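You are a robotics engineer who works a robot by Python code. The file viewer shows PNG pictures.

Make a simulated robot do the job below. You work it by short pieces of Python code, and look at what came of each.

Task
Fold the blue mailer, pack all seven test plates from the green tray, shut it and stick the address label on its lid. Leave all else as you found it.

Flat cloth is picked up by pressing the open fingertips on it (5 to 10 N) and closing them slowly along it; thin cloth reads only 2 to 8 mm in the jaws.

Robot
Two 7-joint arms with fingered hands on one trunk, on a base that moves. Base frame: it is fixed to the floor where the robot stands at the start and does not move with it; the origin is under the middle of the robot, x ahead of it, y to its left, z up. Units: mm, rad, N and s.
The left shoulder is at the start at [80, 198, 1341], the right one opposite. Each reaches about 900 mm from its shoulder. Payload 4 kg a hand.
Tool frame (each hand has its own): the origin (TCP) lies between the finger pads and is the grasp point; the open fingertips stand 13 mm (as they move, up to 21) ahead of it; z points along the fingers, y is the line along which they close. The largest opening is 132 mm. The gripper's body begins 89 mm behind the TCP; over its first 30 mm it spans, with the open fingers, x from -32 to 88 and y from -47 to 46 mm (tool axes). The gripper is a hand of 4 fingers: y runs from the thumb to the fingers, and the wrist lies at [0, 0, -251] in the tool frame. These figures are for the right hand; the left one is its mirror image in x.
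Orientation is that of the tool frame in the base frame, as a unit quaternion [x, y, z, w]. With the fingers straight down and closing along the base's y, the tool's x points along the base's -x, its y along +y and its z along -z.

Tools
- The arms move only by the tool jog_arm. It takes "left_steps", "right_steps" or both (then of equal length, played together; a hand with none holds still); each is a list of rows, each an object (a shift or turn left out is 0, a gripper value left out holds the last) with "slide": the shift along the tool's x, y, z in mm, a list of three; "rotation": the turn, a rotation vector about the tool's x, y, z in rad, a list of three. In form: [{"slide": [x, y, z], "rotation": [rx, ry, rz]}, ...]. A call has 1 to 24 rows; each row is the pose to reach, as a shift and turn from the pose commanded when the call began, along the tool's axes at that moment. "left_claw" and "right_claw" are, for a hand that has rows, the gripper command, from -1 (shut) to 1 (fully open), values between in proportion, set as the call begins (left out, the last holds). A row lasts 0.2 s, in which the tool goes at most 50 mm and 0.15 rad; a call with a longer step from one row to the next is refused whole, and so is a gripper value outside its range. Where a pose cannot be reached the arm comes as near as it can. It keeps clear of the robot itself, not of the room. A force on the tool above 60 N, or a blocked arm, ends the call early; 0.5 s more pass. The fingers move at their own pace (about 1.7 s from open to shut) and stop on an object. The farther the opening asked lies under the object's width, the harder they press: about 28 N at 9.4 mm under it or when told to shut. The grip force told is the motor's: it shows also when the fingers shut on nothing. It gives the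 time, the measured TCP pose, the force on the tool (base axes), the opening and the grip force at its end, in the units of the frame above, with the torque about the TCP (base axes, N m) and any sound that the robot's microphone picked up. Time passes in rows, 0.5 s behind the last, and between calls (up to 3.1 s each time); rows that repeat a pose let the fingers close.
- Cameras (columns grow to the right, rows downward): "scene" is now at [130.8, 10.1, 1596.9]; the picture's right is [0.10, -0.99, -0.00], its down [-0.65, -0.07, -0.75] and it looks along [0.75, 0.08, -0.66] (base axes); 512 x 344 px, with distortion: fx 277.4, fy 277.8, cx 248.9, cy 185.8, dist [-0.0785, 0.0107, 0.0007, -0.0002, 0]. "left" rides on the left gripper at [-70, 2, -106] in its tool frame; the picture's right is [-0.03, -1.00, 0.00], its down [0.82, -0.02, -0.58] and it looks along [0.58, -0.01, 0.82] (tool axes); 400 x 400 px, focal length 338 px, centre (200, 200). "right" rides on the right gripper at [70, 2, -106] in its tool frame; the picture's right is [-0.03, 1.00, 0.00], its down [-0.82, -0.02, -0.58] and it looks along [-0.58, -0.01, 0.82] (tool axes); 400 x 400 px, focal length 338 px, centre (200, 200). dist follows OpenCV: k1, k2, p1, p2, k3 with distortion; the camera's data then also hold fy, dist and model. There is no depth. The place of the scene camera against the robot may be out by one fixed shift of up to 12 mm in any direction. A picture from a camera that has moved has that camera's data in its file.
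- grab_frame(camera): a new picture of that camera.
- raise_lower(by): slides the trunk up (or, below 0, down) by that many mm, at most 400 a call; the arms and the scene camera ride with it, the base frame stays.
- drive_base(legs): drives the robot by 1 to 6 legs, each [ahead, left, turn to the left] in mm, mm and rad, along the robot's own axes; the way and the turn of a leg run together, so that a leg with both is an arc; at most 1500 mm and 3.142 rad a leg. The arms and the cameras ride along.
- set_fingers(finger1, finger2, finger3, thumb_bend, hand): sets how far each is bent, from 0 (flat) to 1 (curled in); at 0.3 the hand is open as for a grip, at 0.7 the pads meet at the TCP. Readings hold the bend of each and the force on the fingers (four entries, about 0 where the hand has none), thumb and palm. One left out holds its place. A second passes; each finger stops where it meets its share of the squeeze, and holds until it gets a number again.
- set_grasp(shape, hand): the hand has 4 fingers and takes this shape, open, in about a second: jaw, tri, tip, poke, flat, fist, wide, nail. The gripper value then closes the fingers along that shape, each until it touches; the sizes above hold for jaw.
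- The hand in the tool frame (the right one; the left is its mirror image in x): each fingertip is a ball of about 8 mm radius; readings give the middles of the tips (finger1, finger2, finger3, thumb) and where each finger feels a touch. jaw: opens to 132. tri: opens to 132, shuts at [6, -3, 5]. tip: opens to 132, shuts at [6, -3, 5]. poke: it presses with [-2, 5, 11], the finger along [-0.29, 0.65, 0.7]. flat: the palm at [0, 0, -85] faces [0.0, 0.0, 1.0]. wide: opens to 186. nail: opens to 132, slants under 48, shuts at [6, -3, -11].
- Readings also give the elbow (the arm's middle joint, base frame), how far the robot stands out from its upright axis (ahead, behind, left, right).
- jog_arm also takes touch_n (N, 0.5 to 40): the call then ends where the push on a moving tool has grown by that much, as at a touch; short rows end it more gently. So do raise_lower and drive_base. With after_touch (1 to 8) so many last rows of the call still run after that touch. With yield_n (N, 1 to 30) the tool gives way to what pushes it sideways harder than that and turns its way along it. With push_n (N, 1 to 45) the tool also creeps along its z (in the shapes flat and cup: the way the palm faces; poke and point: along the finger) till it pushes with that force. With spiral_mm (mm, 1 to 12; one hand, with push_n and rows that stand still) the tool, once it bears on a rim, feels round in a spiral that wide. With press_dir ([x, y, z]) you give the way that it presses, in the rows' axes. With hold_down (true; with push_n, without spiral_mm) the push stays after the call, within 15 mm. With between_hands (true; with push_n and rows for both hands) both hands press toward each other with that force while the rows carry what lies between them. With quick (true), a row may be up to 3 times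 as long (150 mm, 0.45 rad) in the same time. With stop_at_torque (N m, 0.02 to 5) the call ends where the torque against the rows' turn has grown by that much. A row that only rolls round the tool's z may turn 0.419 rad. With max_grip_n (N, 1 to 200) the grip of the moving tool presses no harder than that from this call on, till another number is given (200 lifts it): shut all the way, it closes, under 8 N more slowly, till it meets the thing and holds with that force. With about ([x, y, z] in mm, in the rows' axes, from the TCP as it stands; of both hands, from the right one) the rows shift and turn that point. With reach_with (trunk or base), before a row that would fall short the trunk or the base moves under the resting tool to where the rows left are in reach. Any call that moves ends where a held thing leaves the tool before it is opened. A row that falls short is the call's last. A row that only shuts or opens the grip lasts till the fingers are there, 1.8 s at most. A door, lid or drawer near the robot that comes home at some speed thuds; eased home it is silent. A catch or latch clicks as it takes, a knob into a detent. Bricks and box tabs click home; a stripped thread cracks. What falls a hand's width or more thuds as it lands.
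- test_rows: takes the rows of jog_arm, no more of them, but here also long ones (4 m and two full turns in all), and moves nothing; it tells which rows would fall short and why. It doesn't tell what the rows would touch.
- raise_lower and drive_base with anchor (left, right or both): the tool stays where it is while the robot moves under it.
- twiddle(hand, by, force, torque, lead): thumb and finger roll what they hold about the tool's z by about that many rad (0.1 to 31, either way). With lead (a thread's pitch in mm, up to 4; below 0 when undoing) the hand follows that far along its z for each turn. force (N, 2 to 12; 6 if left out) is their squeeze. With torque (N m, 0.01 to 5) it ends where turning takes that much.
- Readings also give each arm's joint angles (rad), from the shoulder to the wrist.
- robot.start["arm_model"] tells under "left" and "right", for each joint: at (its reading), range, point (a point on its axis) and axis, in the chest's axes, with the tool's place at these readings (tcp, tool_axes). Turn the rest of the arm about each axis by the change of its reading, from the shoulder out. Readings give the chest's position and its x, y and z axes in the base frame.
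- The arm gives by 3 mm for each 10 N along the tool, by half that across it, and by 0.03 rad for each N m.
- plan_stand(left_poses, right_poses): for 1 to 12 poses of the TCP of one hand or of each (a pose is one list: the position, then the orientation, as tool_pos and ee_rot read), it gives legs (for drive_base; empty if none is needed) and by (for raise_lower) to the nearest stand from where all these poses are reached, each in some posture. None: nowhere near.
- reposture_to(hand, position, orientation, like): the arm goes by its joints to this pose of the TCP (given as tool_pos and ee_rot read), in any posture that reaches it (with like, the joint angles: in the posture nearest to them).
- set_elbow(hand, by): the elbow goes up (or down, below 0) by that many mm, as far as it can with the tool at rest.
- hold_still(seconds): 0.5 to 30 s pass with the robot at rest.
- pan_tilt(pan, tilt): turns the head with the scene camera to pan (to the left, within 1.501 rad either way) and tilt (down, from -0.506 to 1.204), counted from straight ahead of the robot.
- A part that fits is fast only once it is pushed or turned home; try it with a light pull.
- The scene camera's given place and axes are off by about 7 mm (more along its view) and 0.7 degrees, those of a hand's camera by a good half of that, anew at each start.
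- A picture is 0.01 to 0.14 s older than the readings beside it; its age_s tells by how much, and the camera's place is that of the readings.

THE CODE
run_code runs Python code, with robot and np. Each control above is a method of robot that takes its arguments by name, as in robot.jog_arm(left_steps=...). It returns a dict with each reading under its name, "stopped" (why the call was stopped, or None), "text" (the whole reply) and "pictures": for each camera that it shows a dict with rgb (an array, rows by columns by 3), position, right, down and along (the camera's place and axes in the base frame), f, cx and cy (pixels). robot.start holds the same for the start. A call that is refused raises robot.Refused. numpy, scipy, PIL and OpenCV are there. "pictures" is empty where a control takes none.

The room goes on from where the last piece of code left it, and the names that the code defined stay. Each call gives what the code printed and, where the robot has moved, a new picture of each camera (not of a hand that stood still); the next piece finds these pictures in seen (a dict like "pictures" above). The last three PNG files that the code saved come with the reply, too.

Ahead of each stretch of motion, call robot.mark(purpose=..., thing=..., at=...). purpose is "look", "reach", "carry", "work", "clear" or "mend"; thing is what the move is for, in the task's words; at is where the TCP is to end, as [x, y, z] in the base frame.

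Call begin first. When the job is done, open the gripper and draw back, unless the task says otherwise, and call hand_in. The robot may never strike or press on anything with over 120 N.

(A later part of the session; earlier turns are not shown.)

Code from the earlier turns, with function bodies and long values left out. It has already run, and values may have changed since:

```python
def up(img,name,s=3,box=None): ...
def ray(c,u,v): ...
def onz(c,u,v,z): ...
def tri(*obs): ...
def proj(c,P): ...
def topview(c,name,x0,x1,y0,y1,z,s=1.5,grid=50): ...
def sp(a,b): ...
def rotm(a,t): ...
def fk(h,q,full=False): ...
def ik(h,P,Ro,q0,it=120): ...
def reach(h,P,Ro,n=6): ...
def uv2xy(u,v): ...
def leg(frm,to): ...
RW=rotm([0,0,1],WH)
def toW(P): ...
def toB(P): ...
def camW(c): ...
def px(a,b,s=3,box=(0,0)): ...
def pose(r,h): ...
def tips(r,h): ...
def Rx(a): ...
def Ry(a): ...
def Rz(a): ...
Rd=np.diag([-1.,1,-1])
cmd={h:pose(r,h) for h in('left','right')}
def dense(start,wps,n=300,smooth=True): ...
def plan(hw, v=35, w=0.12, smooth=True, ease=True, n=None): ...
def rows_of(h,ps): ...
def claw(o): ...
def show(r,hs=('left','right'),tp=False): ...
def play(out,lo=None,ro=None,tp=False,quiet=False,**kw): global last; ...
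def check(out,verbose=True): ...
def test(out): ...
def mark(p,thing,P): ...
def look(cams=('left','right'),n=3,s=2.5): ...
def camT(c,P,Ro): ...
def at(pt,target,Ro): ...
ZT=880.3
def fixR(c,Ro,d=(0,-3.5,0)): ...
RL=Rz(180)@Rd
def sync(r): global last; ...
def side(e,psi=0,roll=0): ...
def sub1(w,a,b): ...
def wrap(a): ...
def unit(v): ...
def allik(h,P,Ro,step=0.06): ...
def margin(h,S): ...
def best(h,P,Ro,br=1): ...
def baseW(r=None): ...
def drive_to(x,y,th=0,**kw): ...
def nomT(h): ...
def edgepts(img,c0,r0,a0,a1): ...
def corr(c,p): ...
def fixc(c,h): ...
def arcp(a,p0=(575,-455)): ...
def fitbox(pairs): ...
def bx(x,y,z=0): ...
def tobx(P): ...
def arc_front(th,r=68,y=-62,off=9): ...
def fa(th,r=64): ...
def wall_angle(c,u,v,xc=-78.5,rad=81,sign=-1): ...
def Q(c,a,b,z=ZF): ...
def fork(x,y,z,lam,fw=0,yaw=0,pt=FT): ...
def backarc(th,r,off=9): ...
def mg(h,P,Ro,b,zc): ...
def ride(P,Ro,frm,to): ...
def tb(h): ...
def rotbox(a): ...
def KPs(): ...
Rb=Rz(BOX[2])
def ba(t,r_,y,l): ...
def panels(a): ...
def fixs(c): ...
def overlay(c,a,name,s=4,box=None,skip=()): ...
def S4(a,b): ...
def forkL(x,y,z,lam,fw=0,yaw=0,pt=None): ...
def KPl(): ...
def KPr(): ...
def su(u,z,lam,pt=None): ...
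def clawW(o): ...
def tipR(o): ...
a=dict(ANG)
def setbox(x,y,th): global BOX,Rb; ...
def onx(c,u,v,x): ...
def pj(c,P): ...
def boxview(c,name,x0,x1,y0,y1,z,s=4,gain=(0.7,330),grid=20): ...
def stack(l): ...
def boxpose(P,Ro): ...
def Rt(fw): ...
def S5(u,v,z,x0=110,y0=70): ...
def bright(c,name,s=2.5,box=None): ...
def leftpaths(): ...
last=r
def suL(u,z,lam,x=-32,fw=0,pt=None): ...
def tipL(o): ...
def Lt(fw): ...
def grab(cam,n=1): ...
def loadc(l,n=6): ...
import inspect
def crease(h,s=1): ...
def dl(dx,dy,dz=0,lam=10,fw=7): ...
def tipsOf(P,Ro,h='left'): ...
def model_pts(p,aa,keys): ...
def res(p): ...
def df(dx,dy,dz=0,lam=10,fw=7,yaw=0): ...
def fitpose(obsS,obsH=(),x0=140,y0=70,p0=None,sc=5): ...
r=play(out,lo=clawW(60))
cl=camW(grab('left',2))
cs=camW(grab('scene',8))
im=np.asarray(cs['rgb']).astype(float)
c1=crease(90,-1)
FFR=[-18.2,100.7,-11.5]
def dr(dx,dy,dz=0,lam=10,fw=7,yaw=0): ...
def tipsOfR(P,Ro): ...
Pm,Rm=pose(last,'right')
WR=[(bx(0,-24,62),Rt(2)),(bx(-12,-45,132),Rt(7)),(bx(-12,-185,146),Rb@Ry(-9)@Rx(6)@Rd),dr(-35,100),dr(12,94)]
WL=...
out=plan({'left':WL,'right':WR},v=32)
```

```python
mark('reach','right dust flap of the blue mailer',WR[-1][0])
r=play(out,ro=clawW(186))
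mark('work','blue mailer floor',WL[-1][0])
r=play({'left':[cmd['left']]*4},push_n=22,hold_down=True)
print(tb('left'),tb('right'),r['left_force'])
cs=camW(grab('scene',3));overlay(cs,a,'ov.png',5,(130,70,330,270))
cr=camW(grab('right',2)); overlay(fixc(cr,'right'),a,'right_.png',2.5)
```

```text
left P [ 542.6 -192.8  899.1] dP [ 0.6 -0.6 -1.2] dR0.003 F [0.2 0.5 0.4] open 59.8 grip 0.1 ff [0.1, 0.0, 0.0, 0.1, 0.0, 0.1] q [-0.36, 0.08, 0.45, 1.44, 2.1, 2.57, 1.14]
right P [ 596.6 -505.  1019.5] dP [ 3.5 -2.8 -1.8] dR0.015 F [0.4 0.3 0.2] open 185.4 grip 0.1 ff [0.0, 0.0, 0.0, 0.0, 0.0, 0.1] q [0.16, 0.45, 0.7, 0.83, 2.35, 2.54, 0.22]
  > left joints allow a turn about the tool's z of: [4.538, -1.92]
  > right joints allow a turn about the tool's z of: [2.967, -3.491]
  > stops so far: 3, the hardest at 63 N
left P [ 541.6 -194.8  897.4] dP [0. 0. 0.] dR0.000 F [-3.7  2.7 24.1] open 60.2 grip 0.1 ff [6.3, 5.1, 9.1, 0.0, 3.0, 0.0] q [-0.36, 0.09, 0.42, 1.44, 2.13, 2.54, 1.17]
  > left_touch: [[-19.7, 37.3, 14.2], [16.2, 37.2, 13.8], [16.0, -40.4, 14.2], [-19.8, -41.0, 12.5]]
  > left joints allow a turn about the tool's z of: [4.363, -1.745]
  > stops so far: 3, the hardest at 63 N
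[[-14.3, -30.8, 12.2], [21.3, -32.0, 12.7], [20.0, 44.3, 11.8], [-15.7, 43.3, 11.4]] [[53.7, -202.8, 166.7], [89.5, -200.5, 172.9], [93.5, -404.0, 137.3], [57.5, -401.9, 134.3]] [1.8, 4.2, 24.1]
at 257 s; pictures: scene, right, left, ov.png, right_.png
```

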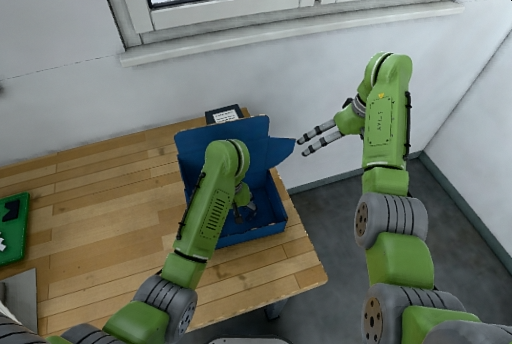

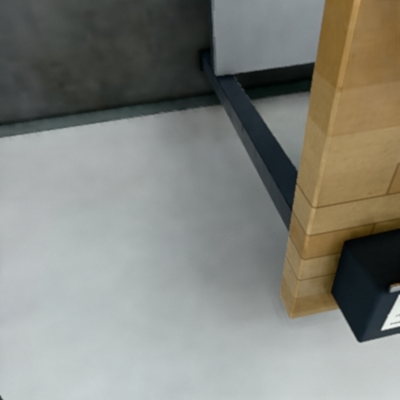

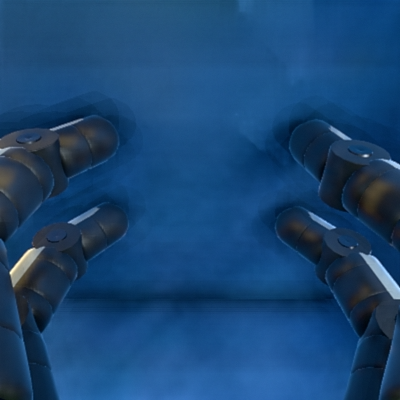

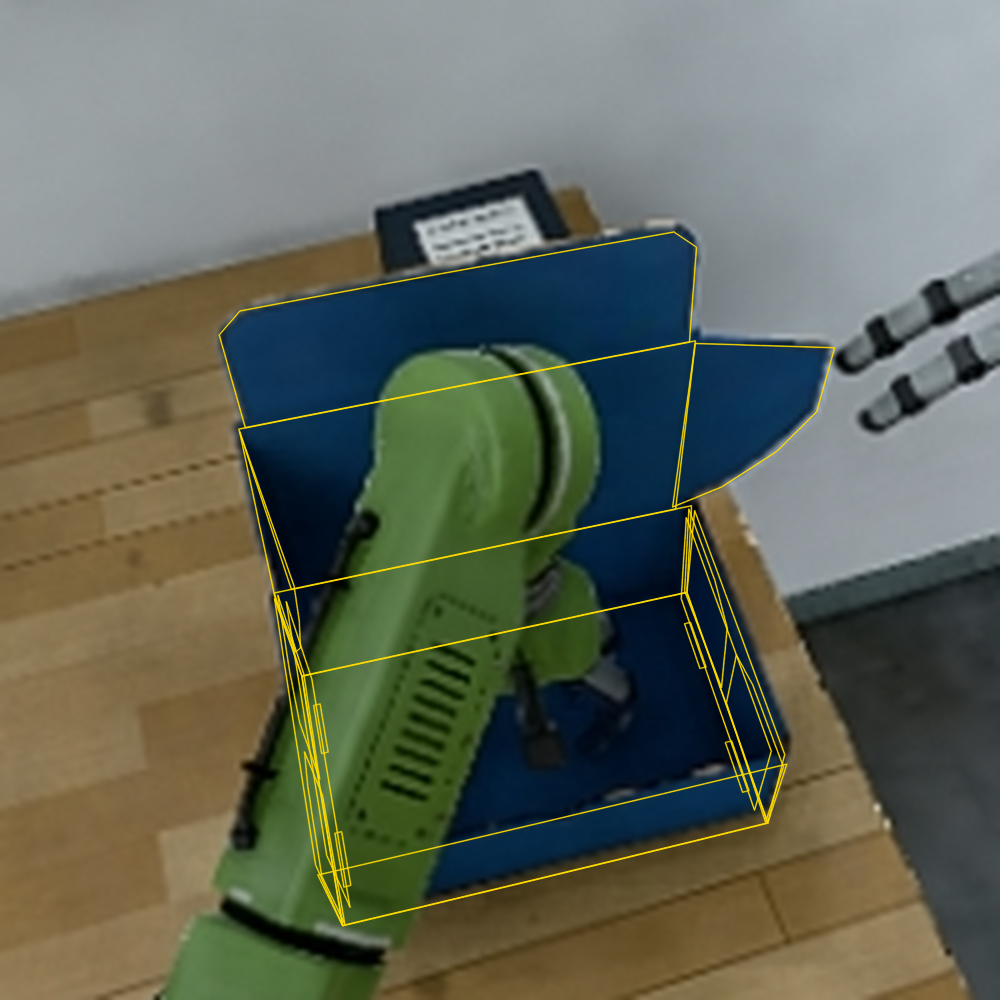

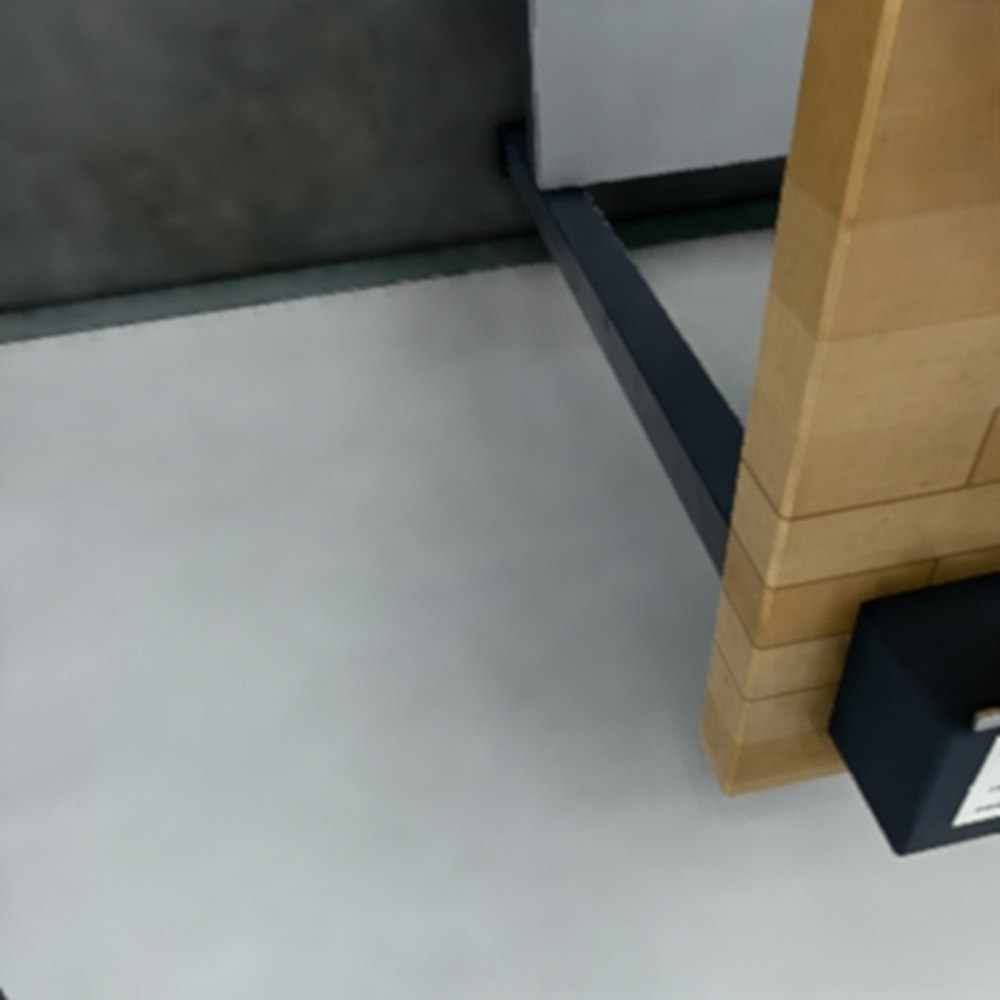

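```python
T=tips(last,'right')
print(((proj(cs,T)-[130,70]+0.5)*5).round())
print(tobx(onz(cs,130+848/5-.5,70+361/5-.5,T[1][2])),tobx(onz(cs,130+873/5-.5,70+418/5-.5,T[0][2])))
print('flap corner',tobx(onz(cs,130+834/5-.5,70+349/5-.5,ZT+208.5)),tobx(onz(cs,130+818/5-.5,70+410/5-.5,ZT+154)),panels(a)['dustR'].round(0))
```

```text
[[ 871.  422.]
 [ 845.  365.]
 [1162.  340.]
 [1186.  389.]]
[  91.8 -203.3  172.9] [  56.  -204.8  166.7]
flap corner [  71.2 -182.6  208.5] [  78.3 -184.1  154. ] [[  85. -108.   85.]
 [  84. -136.   96.]
 [  81. -165.  122.]
 [  78. -183.  154.]
 [  72. -183.  209.]
 [  70. -108.  234.]]
at 257 s; pictures: none, as the robot has not moved
```

```python
W=[dr(15,76),dr(13,58),dr(-15,57),dr(-36,48),dr(-48,29),dr(-49,4),dr(-45,-28)]
for w_ in W: print(tobx(w_[0]).round(0),tipsOfR(*w_))
out=plan({'right':W},v=13);res_=check(out)
assert res_['right']<2
mark('work','right dust flap of the blue mailer',W[-1][0])
r=play(out)
print(tb('left'),tb('right'),r['left_force'])
a['dustR']=132
cs=camW(grab('scene',3));overlay(cs,a,'ov.png',5,(130,70,330,270))
cr=camW(grab('right',2)); overlay(fixc(cr,'right'),a,'right_.png',2.5)
```

```text
[  76. -280.  141.] [[55.0, -183.0, 167.0], [91.0, -183.0, 172.0], [59.0, -381.0, 133.0], [-23.0, -249.0, 225.0], [46.0, -324.0, 386.0]]
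[  74. -262.  141.] [[53.0, -165.0, 167.0], [89.0, -165.0, 172.0], [57.0, -363.0, 133.0], [-25.0, -231.0, 225.0], [44.0, -306.0, 386.0]]
[  46. -261.  141.] [[25.0, -164.0, 167.0], [61.0, -164.0, 172.0], [29.0, -362.0, 133.0], [-53.0, -230.0, 225.0], [16.0, -305.0, 386.0]]
[  25. -252.  141.] [[4.0, -155.0, 167.0], [40.0, -155.0, 172.0], [8.0, -353.0, 133.0], [-74.0, -221.0, 225.0], [-5.0, -296.0, 386.0]]
[  13. -233.  141.] [[-8.0, -136.0, 167.0], [28.0, -136.0, 172.0], [-4.0, -334.0, 133.0], [-86.0, -202.0, 225.0], [-17.0, -277.0, 386.0]]
[  12. -208.  141.] [[-9.0, -111.0, 167.0], [27.0, -111.0, 172.0], [-5.0, -309.0, 133.0], [-87.0, -177.0, 225.0], [-18.0, -252.0, 386.0]]
[  16. -176.  141.] [[-5.0, -79.0, 167.0], [31.0, -79.0, 172.0], [-1.0, -277.0, 133.0], [-83.0, -145.0, 225.0], [-14.0, -220.0, 386.0]]
right 14 rows, worst ik 0.2 q end [-0.05, 0.01, 1.0, 1.11, 2.17, 2.75, 0.27]
right P [ 544.  -377.5 1022.2] dP [ 0.1 -0.6  0.9] dR0.013 F [-0.9 -0.5  0.1] open 185.4 grip 0.1 ff [0.0, 1.7, 0.0, 0.1, 0.0, 0.0] q [-0.04, 0.01, 1.02, 1.09, 2.15, 2.78, 0.24]
  > left_touch: [[-20.0, 37.7, 15.7], [16.2, 40.0, 15.1], [17.1, -38.1, 13.5], -]
  > right_touch: [-, [-23.1, 113.4, -11.9], -, -]
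  > right joints allow a turn about the tool's z of: [2.793, -3.491]
  > stops so far: 3, the hardest at 63 N
[[-15.2, -31.3, 12.2], [20.3, -31.1, 12.8], [20.4, 44.8, 12.1], [-15.9, 45.4, 11.6]] [[-4.5, -80.1, 168.1], [31.1, -77.4, 175.4], [35.2, -281.3, 138.7], [-0.8, -279.2, 135.7]] [2.9, 4.9, 21.7]
at 261 s; pictures: scene, right, ov.png, right_.png
```

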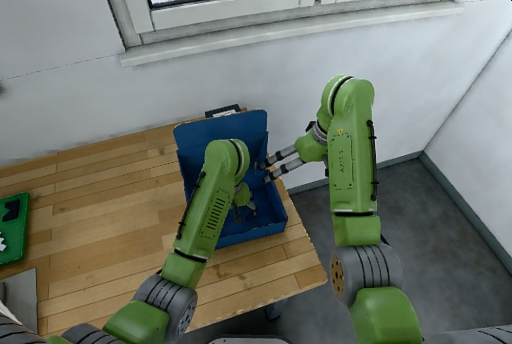

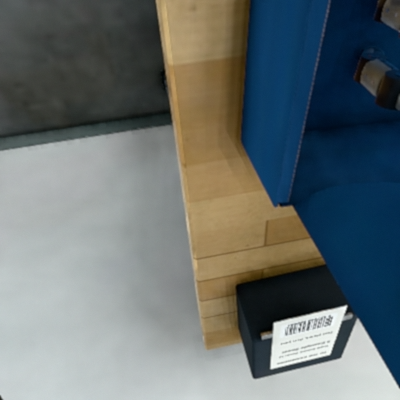

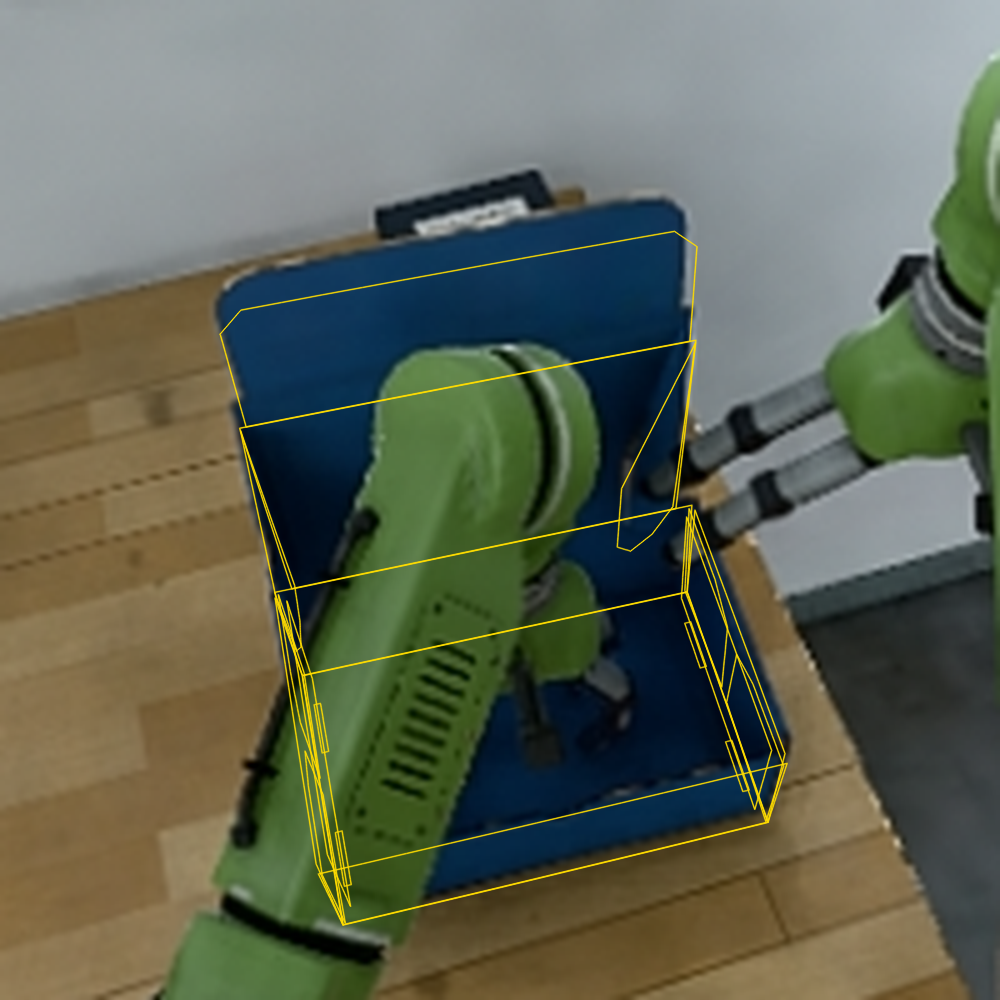

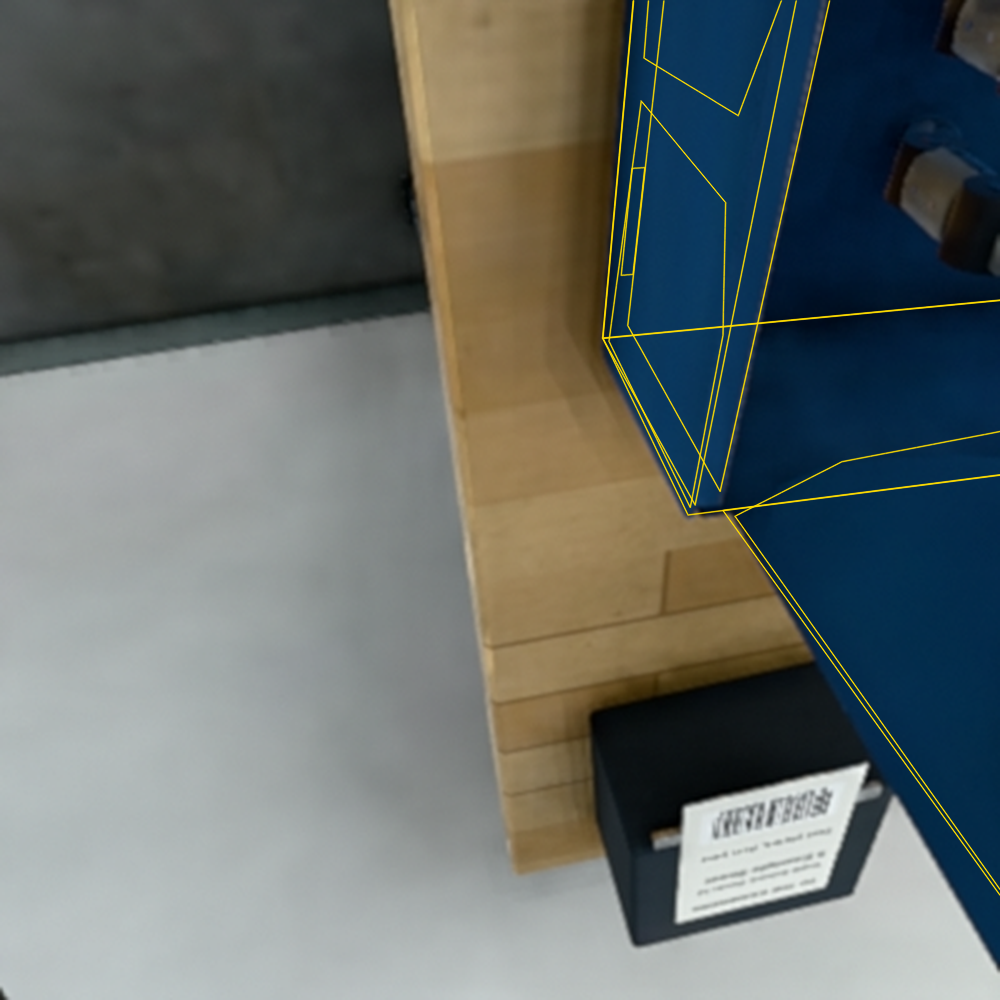

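```python
cr_disp1=camW(grab('right',5))
WR=[(bx(4,-215,143),Rb@Ry(-8)@Rx(8)@Rd),(bx(-10,-275,150),Rb@Ry(-10)@Rx(4)@Rd)]
out=plan({'right':WR},v=18);check(out)
mark('clear','right dust flap of the blue mailer',WR[-1][0])
r=play(out,ro=clawW(30))
a['dustR']=90
cs=camW(grab('scene',4));overlay(cs,a,'ov.png',5,(130,70,330,270))
cr=camW(grab('right',3)); overlay(fixc(cr,'right'),a,'right_.png',2.5)
bright(cs,'scene_.png',6,(0,150,130,320))
```

```text
right 7 rows, worst ik 0.1 q end [0.14, -0.07, 1.09, 1.13, 2.13, 2.71, 0.09]
right P [ 513.1 -476.5 1030.6] dP [ 1.9 -2.7  0.3] dR0.016 F [-0.5  0.1  0.1] open 35.3 grip 0.1 ff [0.0, 0.1, 0.0, 0.0, 0.0, 0.0] q [0.14, -0.05, 1.1, 1.1, 2.12, 2.72, 0.07]
  > left_touch: [[-20.1, 39.7, 15.3], [16.4, 38.6, 13.9], [17.1, -38.9, 13.2], -]
  > right joints allow a turn about the tool's z of: [2.967, -3.316]
  > stops so far: 3, the hardest at 63 N
at 263 s; pictures: scene, right, ov.png, right_.png, scene_.png
```

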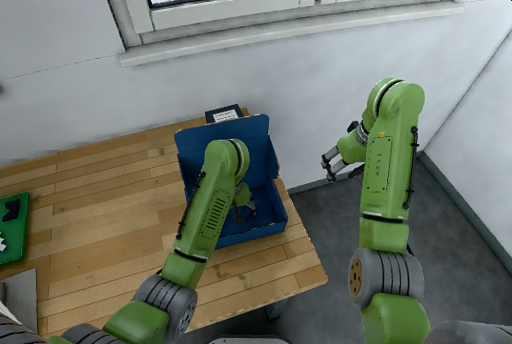

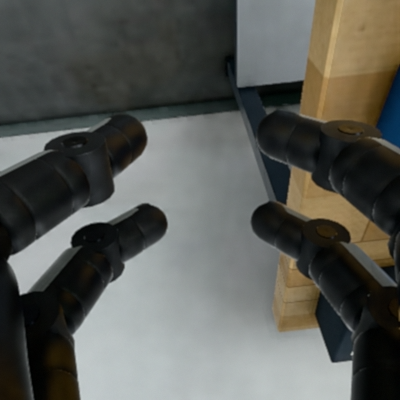

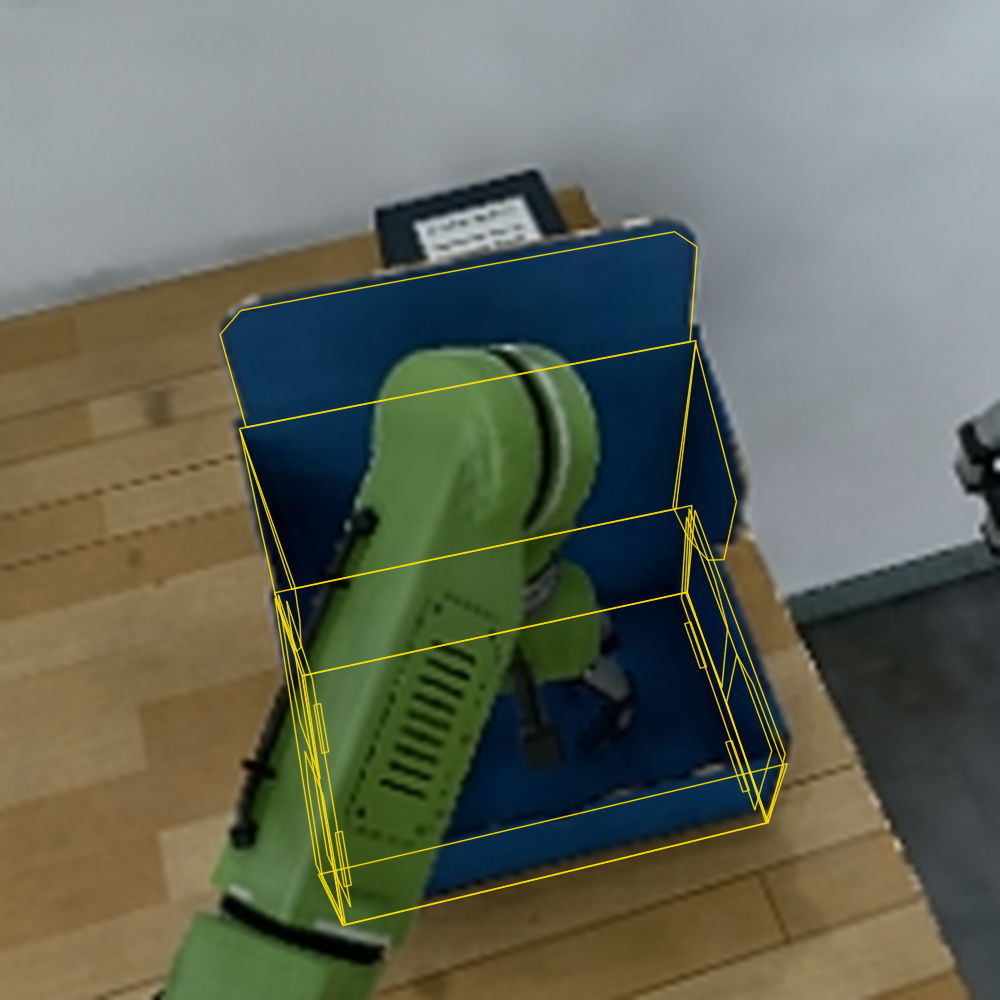

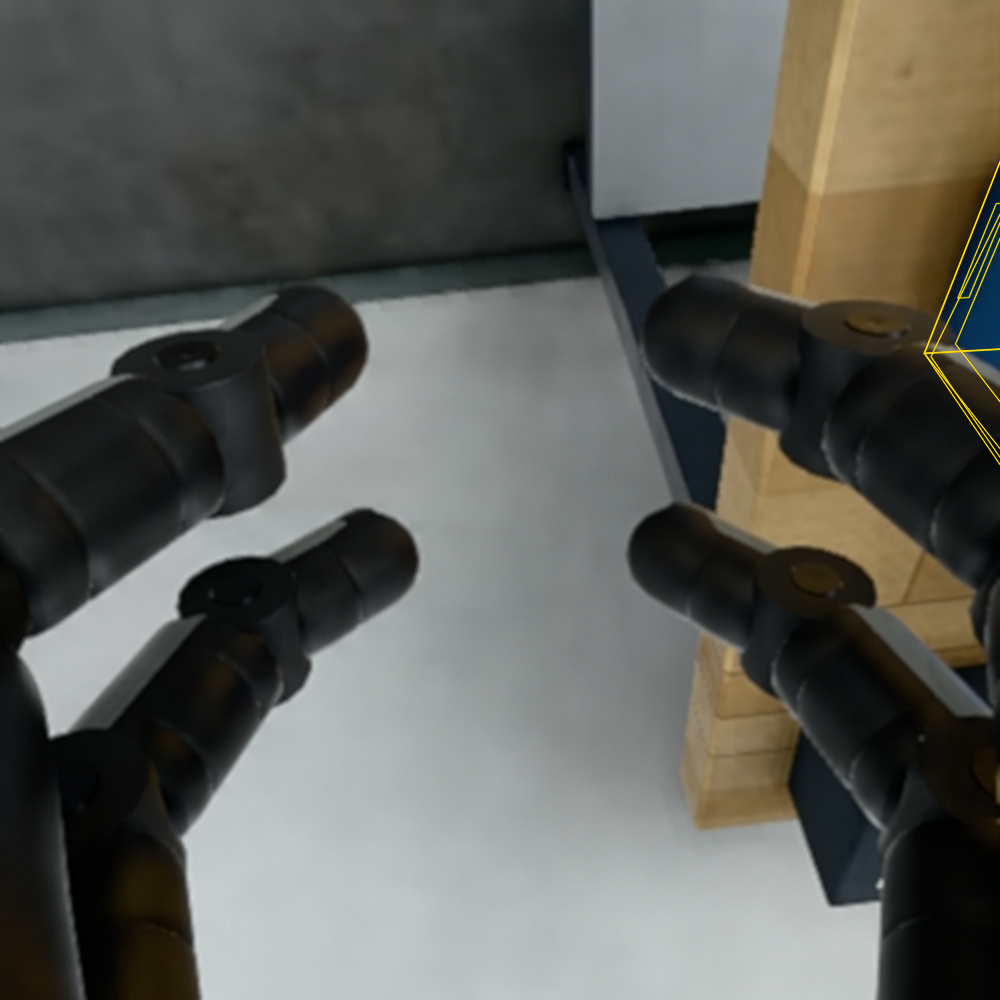

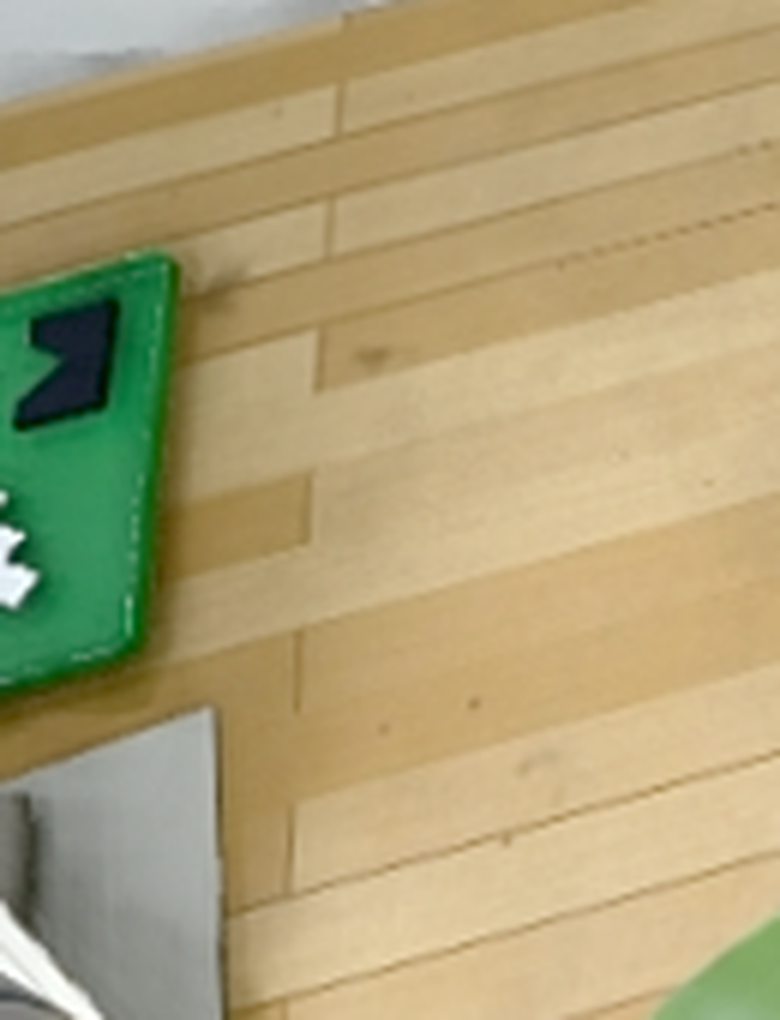

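```python
cs=camW(grab('scene',8));cs_tray0=cs
bx_=(250,125,295,200)
up(np.clip((np.asarray(cs['rgb'])/255.)**0.6*340,0,255),'z2.png',13,bx_)
for lid in (9.8,7):
  for d in (80,85,90,95):
    aa=dict(a);aa['dustR']=d;aa['lid']=lid
    print(lid,d,((proj(cs,np.array([bx(*q) for q in panels(aa)['dustR']]))-bx_[:2]+0.5)*13).round().tolist())
```

```text
9.8 80 [[188.0, 601.0], [250.0, 678.0], [324.0, 726.0], [384.0, 719.0], [420.0, 568.0], [247.0, 176.0]]
9.8 85 [[188.0, 601.0], [239.0, 681.0], [302.0, 734.0], [353.0, 730.0], [387.0, 579.0], [247.0, 176.0]]
9.8 90 [[188.0, 601.0], [228.0, 684.0], [279.0, 740.0], [321.0, 738.0], [353.0, 588.0], [247.0, 176.0]]
9.8 95 [[188.0, 601.0], [217.0, 686.0], [255.0, 744.0], [288.0, 744.0], [318.0, 594.0], [247.0, 176.0]]
7 80 [[188.0, 601.0], [249.0, 672.0], [323.0, 711.0], [380.0, 694.0], [412.0, 529.0], [236.0, 145.0]]
7 85 [[188.0, 601.0], [239.0, 675.0], [300.0, 719.0], [349.0, 705.0], [379.0, 540.0], [236.0, 145.0]]
7 90 [[188.0, 601.0], [228.0, 678.0], [277.0, 725.0], [317.0, 713.0], [345.0, 548.0], [236.0, 145.0]]
7 95 [[188.0, 601.0], [217.0, 680.0], [253.0, 729.0], [285.0, 719.0], [310.0, 554.0], [236.0, 145.0]]
at 263 s; pictures: z2.png
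```

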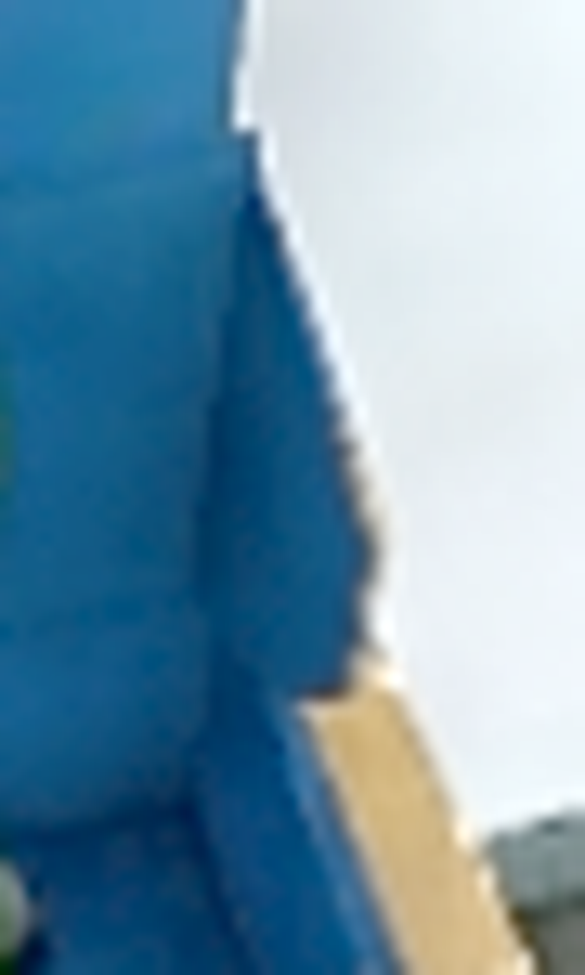

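```python
a['dustR']=88;a['lid']=7.5
f6=lambda u,v,z: onz(cs,u/6-.5,150+v/6-.5,ZT+z)
for z in (12,20):
    print(z,f6(180,262,z).round(0),f6(146,645,z).round(0),f6(0,290,z).round(0),f6(0,692,z).round(0))
print('stand',f6(213,708,3).round(0),f6(225,1015,3).round(0),f6(0,780,3).round(0))
print('black',[f6(u,v,12).round(0).tolist() for u,v in((118,297),(105,405),(15,425),(30,317))])
import os;print(sorted(os.listdir('pics'))[:60])
for P,lean in (((708,397,900),12),((690,397,900),10),((708,10,900),12),((708,10,900),0)):
    Ro=Rx(lean)@RL
    print(P,lean,(np.array(P)+Ro@[0,0,-251]).round(0),mg('left',np.array(P,float),Ro,(73.4,-90.6,-18.1),1363))
```

```text
12 [816. 395. 892.] [596. 387. 892.] [830. 493. 892.] [593. 454. 892.]
20 [809. 389. 900.] [591. 381. 900.] [822. 486. 900.] [588. 448. 900.]
stand [560. 359. 883.] [422. 344. 883.] [554. 455. 883.]
black [[804.0, 426.0, 892.0], [737.0, 424.0, 892.0], [739.0, 470.0, 892.0], [806.0, 473.0, 892.0]]
['000_left.json', '000_left.png', '000_right.json', '000_right.png', '000_scene.json', '000_scene.png', '001_left.json', '001_left.png', '001_right.json', '001_right.png', '001_scene.json', '001_scene.png', '003_scene.json', '003_scene.png', '004_left.json', '004_left.png', '004_right.json', '004_right.png', '004_scene.json', '004_scene.png', '006_left.json', '006_left.png', '006_right.json', '006_right.png', '006_scene.json', '006_scene.png', '008_scene.json', '008_scene.png', '009_left.json', '009_left.png', '009_right.json', '009_right.png', '009_scene.json', '009_scene.png', '010_scene.json', '010_scene.png', '011_scene.json', '011_scene.png', '012_scene.json', '012_scene.png', '013_scene.json', '013_scene.png', '014_scene.json', '014_scene.png', '015_scene.json', '015_scene.png', '016_right.json', '016_right.png', '017_right.json',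 '017_right.png', '018_right.json', '018_right.png', '019_right.json', '019_right.png', '020_left.json', '020_left.png', '021_left.json', '021_left.png', '022_left.json', '022_left.png']
(708, 397, 900) 12 [ 708.  345. 1146.] 0.5182324873697195
(690, 397, 900) 10 [ 690.  353. 1147.] 0.49415354635738096
(708, 10, 900) 12 [ 708.  -42. 1146.] 0.6158385329537048
(708, 10, 900) 0 [ 708.   10. 1151.] 0.5528878052621384
at 263 s; pictures: none, as the robot has not moved
```

```python
Pm,Rm=pose(last,'left');cmd['left']=(Pm-[0,0,13],Rm)
Rrim=Rz(2)@Rx(12)@RL
WL=[(bx(-8,9,62),Lt(3)),(bx(-44,24,122),Lt(10)),(bx(-48,150,128),Lt(11)),(np.array([600,170,990.]),Ry(-6)@Rx(5)@RL),(np.array([700,372,952.]),Rrim)]
out=plan({'left':WL},v=42);res_=check(out);t=test(out)
print([np.round(p[0]).tolist() for p in out['left']])
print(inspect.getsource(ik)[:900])
```

```text
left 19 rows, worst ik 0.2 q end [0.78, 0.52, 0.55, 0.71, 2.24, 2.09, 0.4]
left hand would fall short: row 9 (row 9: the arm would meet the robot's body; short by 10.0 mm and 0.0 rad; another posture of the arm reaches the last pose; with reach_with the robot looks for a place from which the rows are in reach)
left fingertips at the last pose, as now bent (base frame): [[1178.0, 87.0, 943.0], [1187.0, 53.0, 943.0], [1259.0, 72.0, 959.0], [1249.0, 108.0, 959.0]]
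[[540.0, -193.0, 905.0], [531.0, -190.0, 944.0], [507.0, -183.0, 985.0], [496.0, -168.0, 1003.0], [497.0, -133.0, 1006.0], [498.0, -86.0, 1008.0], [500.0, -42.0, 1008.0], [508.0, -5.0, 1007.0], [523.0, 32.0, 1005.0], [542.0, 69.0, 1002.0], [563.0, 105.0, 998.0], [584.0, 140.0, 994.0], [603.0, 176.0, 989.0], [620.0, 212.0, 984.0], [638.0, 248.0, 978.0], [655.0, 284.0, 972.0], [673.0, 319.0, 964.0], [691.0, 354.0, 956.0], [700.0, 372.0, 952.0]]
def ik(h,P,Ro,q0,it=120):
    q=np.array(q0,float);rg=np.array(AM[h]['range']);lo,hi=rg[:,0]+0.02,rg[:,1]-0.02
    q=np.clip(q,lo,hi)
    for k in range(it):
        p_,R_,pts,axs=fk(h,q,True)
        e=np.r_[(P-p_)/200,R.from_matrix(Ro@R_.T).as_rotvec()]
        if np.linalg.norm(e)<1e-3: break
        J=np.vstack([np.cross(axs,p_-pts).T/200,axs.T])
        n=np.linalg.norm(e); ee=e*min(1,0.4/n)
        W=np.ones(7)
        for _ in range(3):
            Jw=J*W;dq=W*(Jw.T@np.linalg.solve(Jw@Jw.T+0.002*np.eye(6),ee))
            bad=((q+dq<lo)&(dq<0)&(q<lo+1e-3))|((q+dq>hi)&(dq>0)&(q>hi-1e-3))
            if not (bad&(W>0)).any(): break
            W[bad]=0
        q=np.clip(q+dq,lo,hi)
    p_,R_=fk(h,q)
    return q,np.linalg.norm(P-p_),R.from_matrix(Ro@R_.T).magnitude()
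at 263 s; pictures: scene
```

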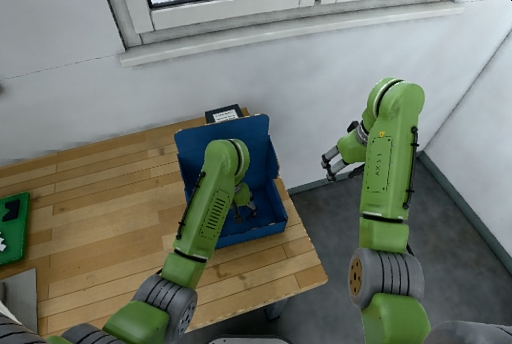

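```python
def links(out,h):
    q=np.array(last[h+'_joint angles']);cp=toW(last['chest position']);Rc=RW.T@np.array(last['chest axes']).T;L=[]
    for P,Ro in out[h]:
        q,ep,er=ik(h,Rc.T@(P-cp),Rc.T@Ro,q);p_,R_,pts,axs=fk(h,q,True)
        L.append(np.array([cp+Rc@pts[i] for i in(1,3,5)]))
    return L
WL=[(bx(-8,9,62),Lt(2)),(bx(-42,24,120),Lt(7)),(bx(-44,145,124),Lt(6)),(np.array([565,50,998.]),Ry(-2)@Rx(2)@RL),(np.array([700,372,952.]),Rrim)]
out=plan({'left':WL},v=42);res_=check(out);t=test(out)
print([tobx(p[0]).round(0).tolist() for p in out['left'][:11]])
print(links(out,'left')[-1].round(0))
```

```text
left 19 rows, worst ik 0.1 q end [0.78, 0.5, 0.61, 0.65, 2.25, 2.06, 0.42]
every row is in reach
left fingertips at the last pose, as now bent (base frame): [[1178.0, 87.0, 943.0], [1187.0, 53.0, 943.0], [1259.0, 72.0, 959.0], [1249.0, 108.0, 959.0]]
[[1.0, 8.0, 25.0], [-8.0, 9.0, 63.0], [-31.0, 15.0, 105.0], [-42.0, 30.0, 121.0], [-44.0, 67.0, 123.0], [-44.0, 114.0, 124.0], [-43.0, 155.0, 124.0], [-27.0, 191.0, 122.0], [-3.0, 226.0, 120.0], [15.0, 262.0, 117.0], [31.0, 298.0, 114.0]]
[[ 207.   72. 1363.]
 [ 428.  183. 1174.]
 [ 702.  320. 1198.]]
at 263 s; pictures: scene
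```

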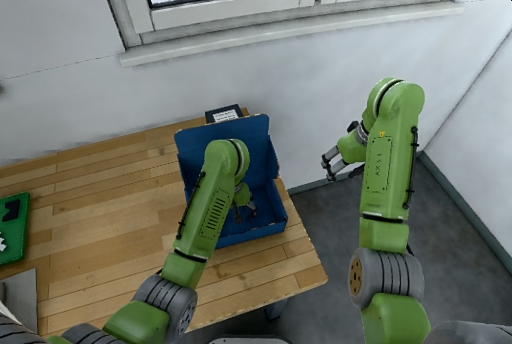

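```python
mark('reach','green tray',np.array([700,385,900.]))
r=play(out,lo=clawW(40))
print(toW(r['left_elbow']).round(0))
cs=camW(grab('scene',3));overlay(cs,a,'ov.png',5,(130,70,330,270))
cl=camW(grab('left',4));cl_tray1=cl;bright(cl,'left_.png',2.5)
```

```text
left P [703.5 372.8 954.3] dP [3.5 0.8 2.3] dR0.007 F [ 0.1 -0.8 -0.2] open 39.3 grip 0.0 ff [0.1, 0.1, 0.0, 0.0, 0.0, 0.0] q [0.78, 0.51, 0.57, 0.71, 2.22, 2.11, 0.38]
  > left joints allow a turn about the tool's z of: [3.491, -2.618]
  > stops so far: 3, the hardest at 63 N
[ 433.  182. 1172.]
at 268 s; pictures: scene, right, left, ov.png, left_.png
```

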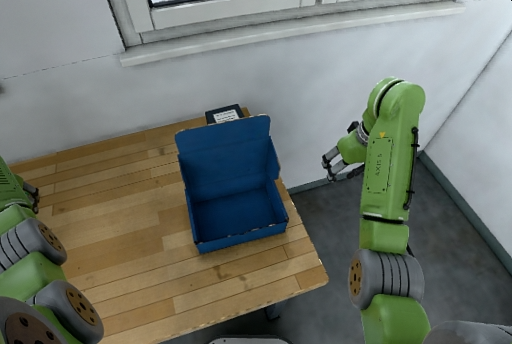

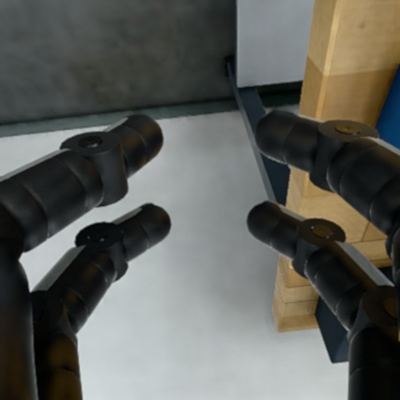

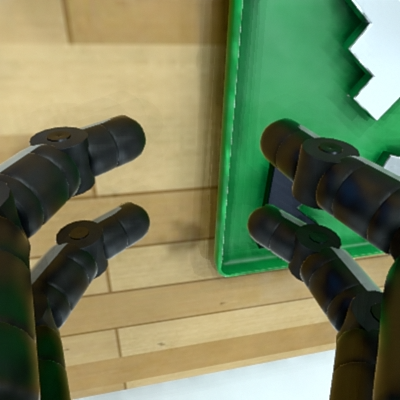

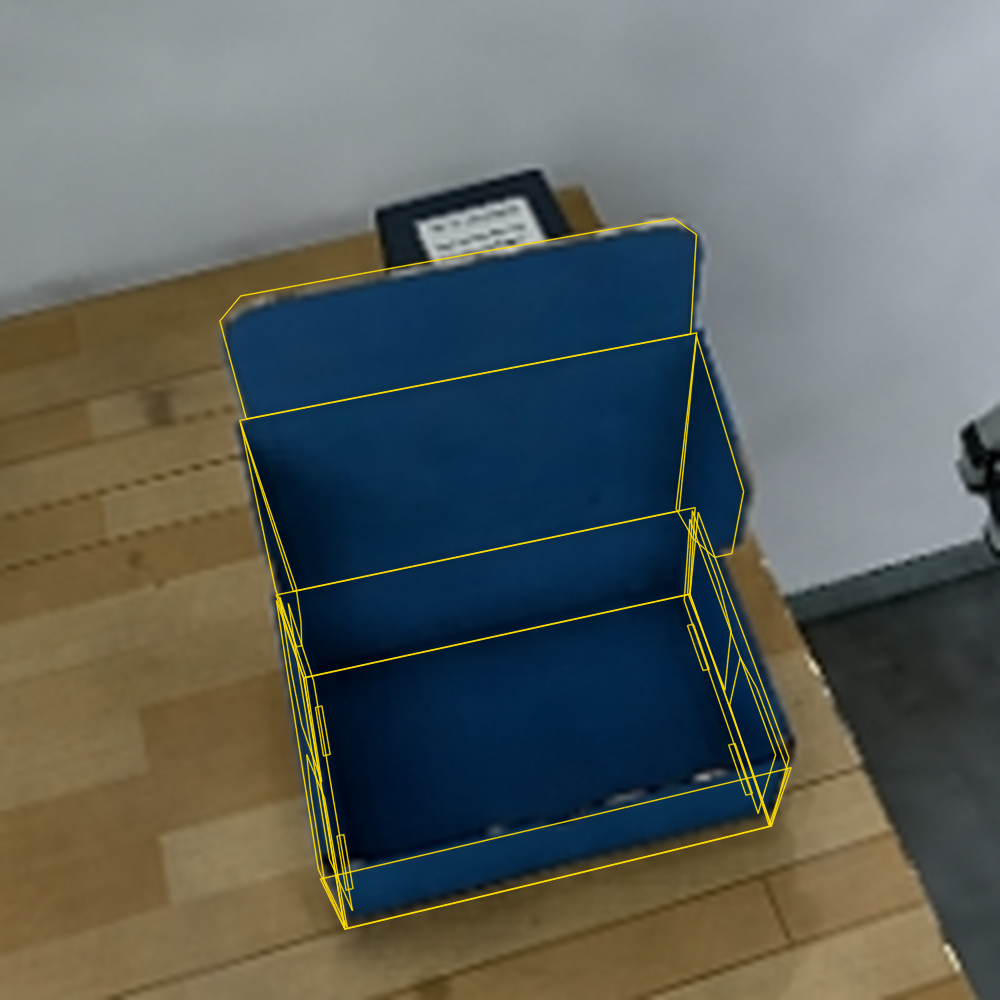

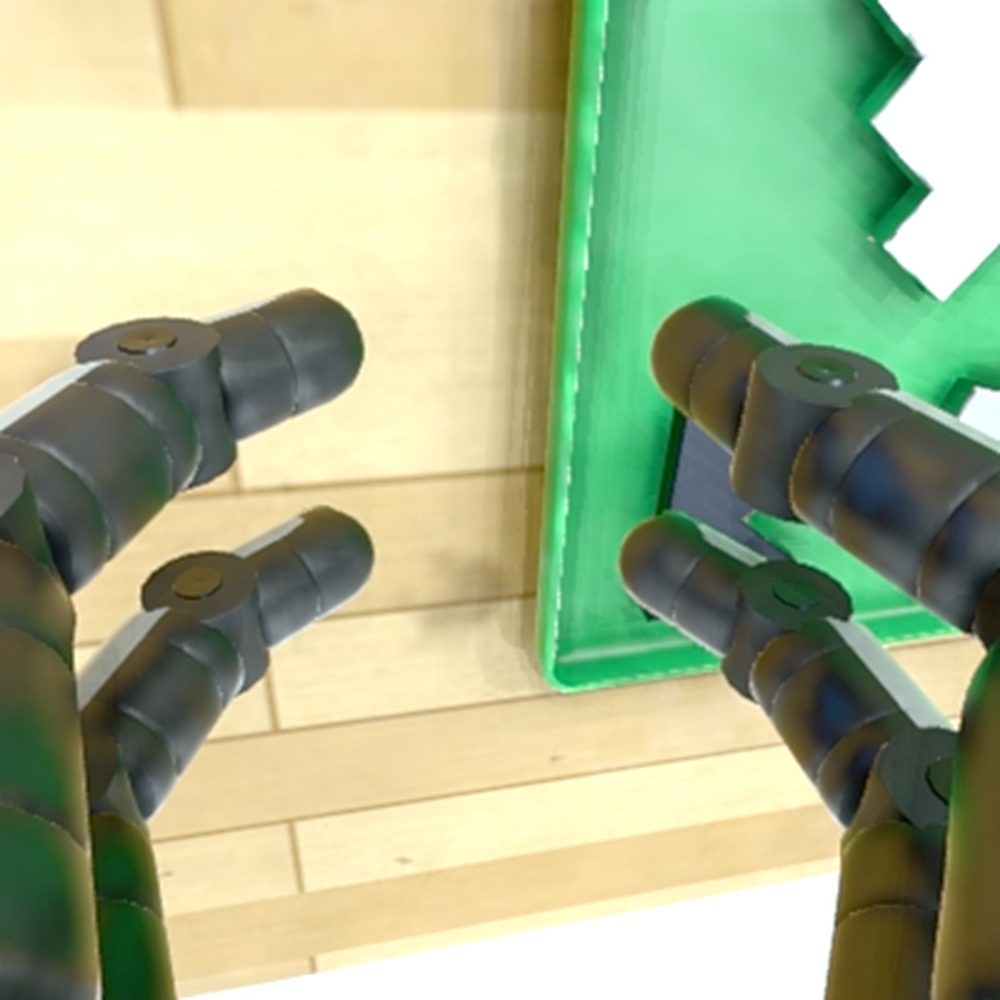

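```python
clf=fixc(cl,'left')
h25=lambda c,u,v,z: onz(c,u/2.5-.5,v/2.5-.5,ZT+z)
for z in (10,15,20):
    print(z,'outer',[h25(clf,u,v,z).round(1).tolist() for u,v in((572,0),(556,300),(538,650))],'dash',[h25(clf,u,v,z).round(1).tolist() for u,v in((607,0),(582,300),(556,640))],'back',h25(clf,570,691,z).round(1),h25(clf,940,637,z).round(1))
print('white',[h25(clf,u,v,12).round(1).tolist() for u,v in((920,55),(872,122),(930,188),(885,245),(943,298))])
print('white scene',[onz(cs_tray0,u/6-.5,150+v/6-.5,ZT+12).round(1).tolist() for u,v in((5,495),(24,533),(38,573),(17,607))])
up(cl['rgb'],'z.png',8,(200,200,320,300))
```

```text
10 outer [[647.8, 394.4, 890.3], [702.0, 396.5, 890.3], [803.9, 400.8, 890.3]] dash [[647.5, 400.7, 890.3], [702.2, 402.2, 890.3], [800.9, 405.7, 890.3]] back [822.3 412.  890.3] [819.5 535.9 890.3]
15 outer [[647.5, 392.9, 895.3], [700.0, 395.0, 895.3], [798.8, 399.1, 895.3]] dash [[647.2, 399.0, 895.3], [700.2, 400.5, 895.3], [795.8, 403.9, 895.3]] back [816.6 409.9 895.3] [813.9 530.1 895.3]
20 outer [[647.1, 391.4, 900.3], [698.0, 393.4, 900.3], [793.7, 397.4, 900.3]] dash [[646.9, 397.3, 900.3], [698.2, 398.8, 900.3], [790.8, 402.0, 900.3]] back [810.9 407.9 900.3] [808.3 524.2 900.3]
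white [[654.2, 464.3, 892.3], [666.2, 457.9, 892.3], [678.9, 476.1, 892.3], [691.0, 469.5, 892.3], [703.6, 489.1, 892.3]]
white scene [[699.0, 468.4, 892.3], [674.2, 455.1, 892.3], [649.9, 444.7, 892.3], [634.5, 452.5, 892.3]]
at 268 s; pictures: z.png
```

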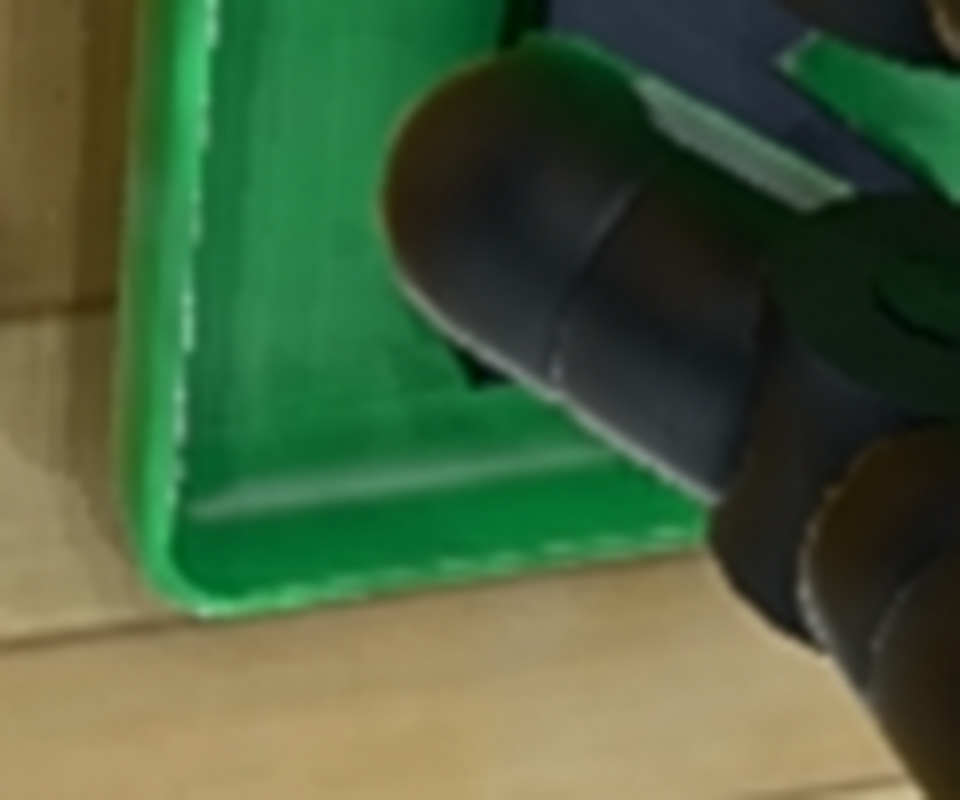

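```python
Rrim=Rz(2.3)@Rx(8)@RL
Pg=np.array([698.,398.8,ZT+16.5])
WL=[(Pg+[0,-4,28],Rrim),(Pg,Rrim)]
out=plan({'left':WL},v=14);check(out)
mark('reach','green tray',Pg)
r=play(out,lo=clawW(24))
print((tips(r,'left')-[0,0,ZT]).round(1))
cl=camW(grab('left',2));bright(cl,'left_.png',2.5)
```

```text
left 6 rows, worst ik 0.2 q end [0.85, 0.65, 0.35, 0.62, 2.42, 1.88, 0.47]
left P [700.6 398.2 901.5] dP [ 2.6 -0.6  4.7] dR0.010 F [-0.3 -0.2  1.2] open 24.9 grip 0.1 ff [0.0, 0.0, 0.0, 0.0, 0.0, 0.0] q [0.85, 0.65, 0.35, 0.62, 2.41, 1.89, 0.46]
  > left joints allow a turn about the tool's z of: [3.491, -2.443]
  > stops so far: 3, the hardest at 63 N
[[683.2 378.8  12.9]
 [719.  380.8  13.4]
 [718.4 418.8  19.7]
 [681.  417.8  18.8]]
at 270 s; pictures: scene, left, left_.png
```

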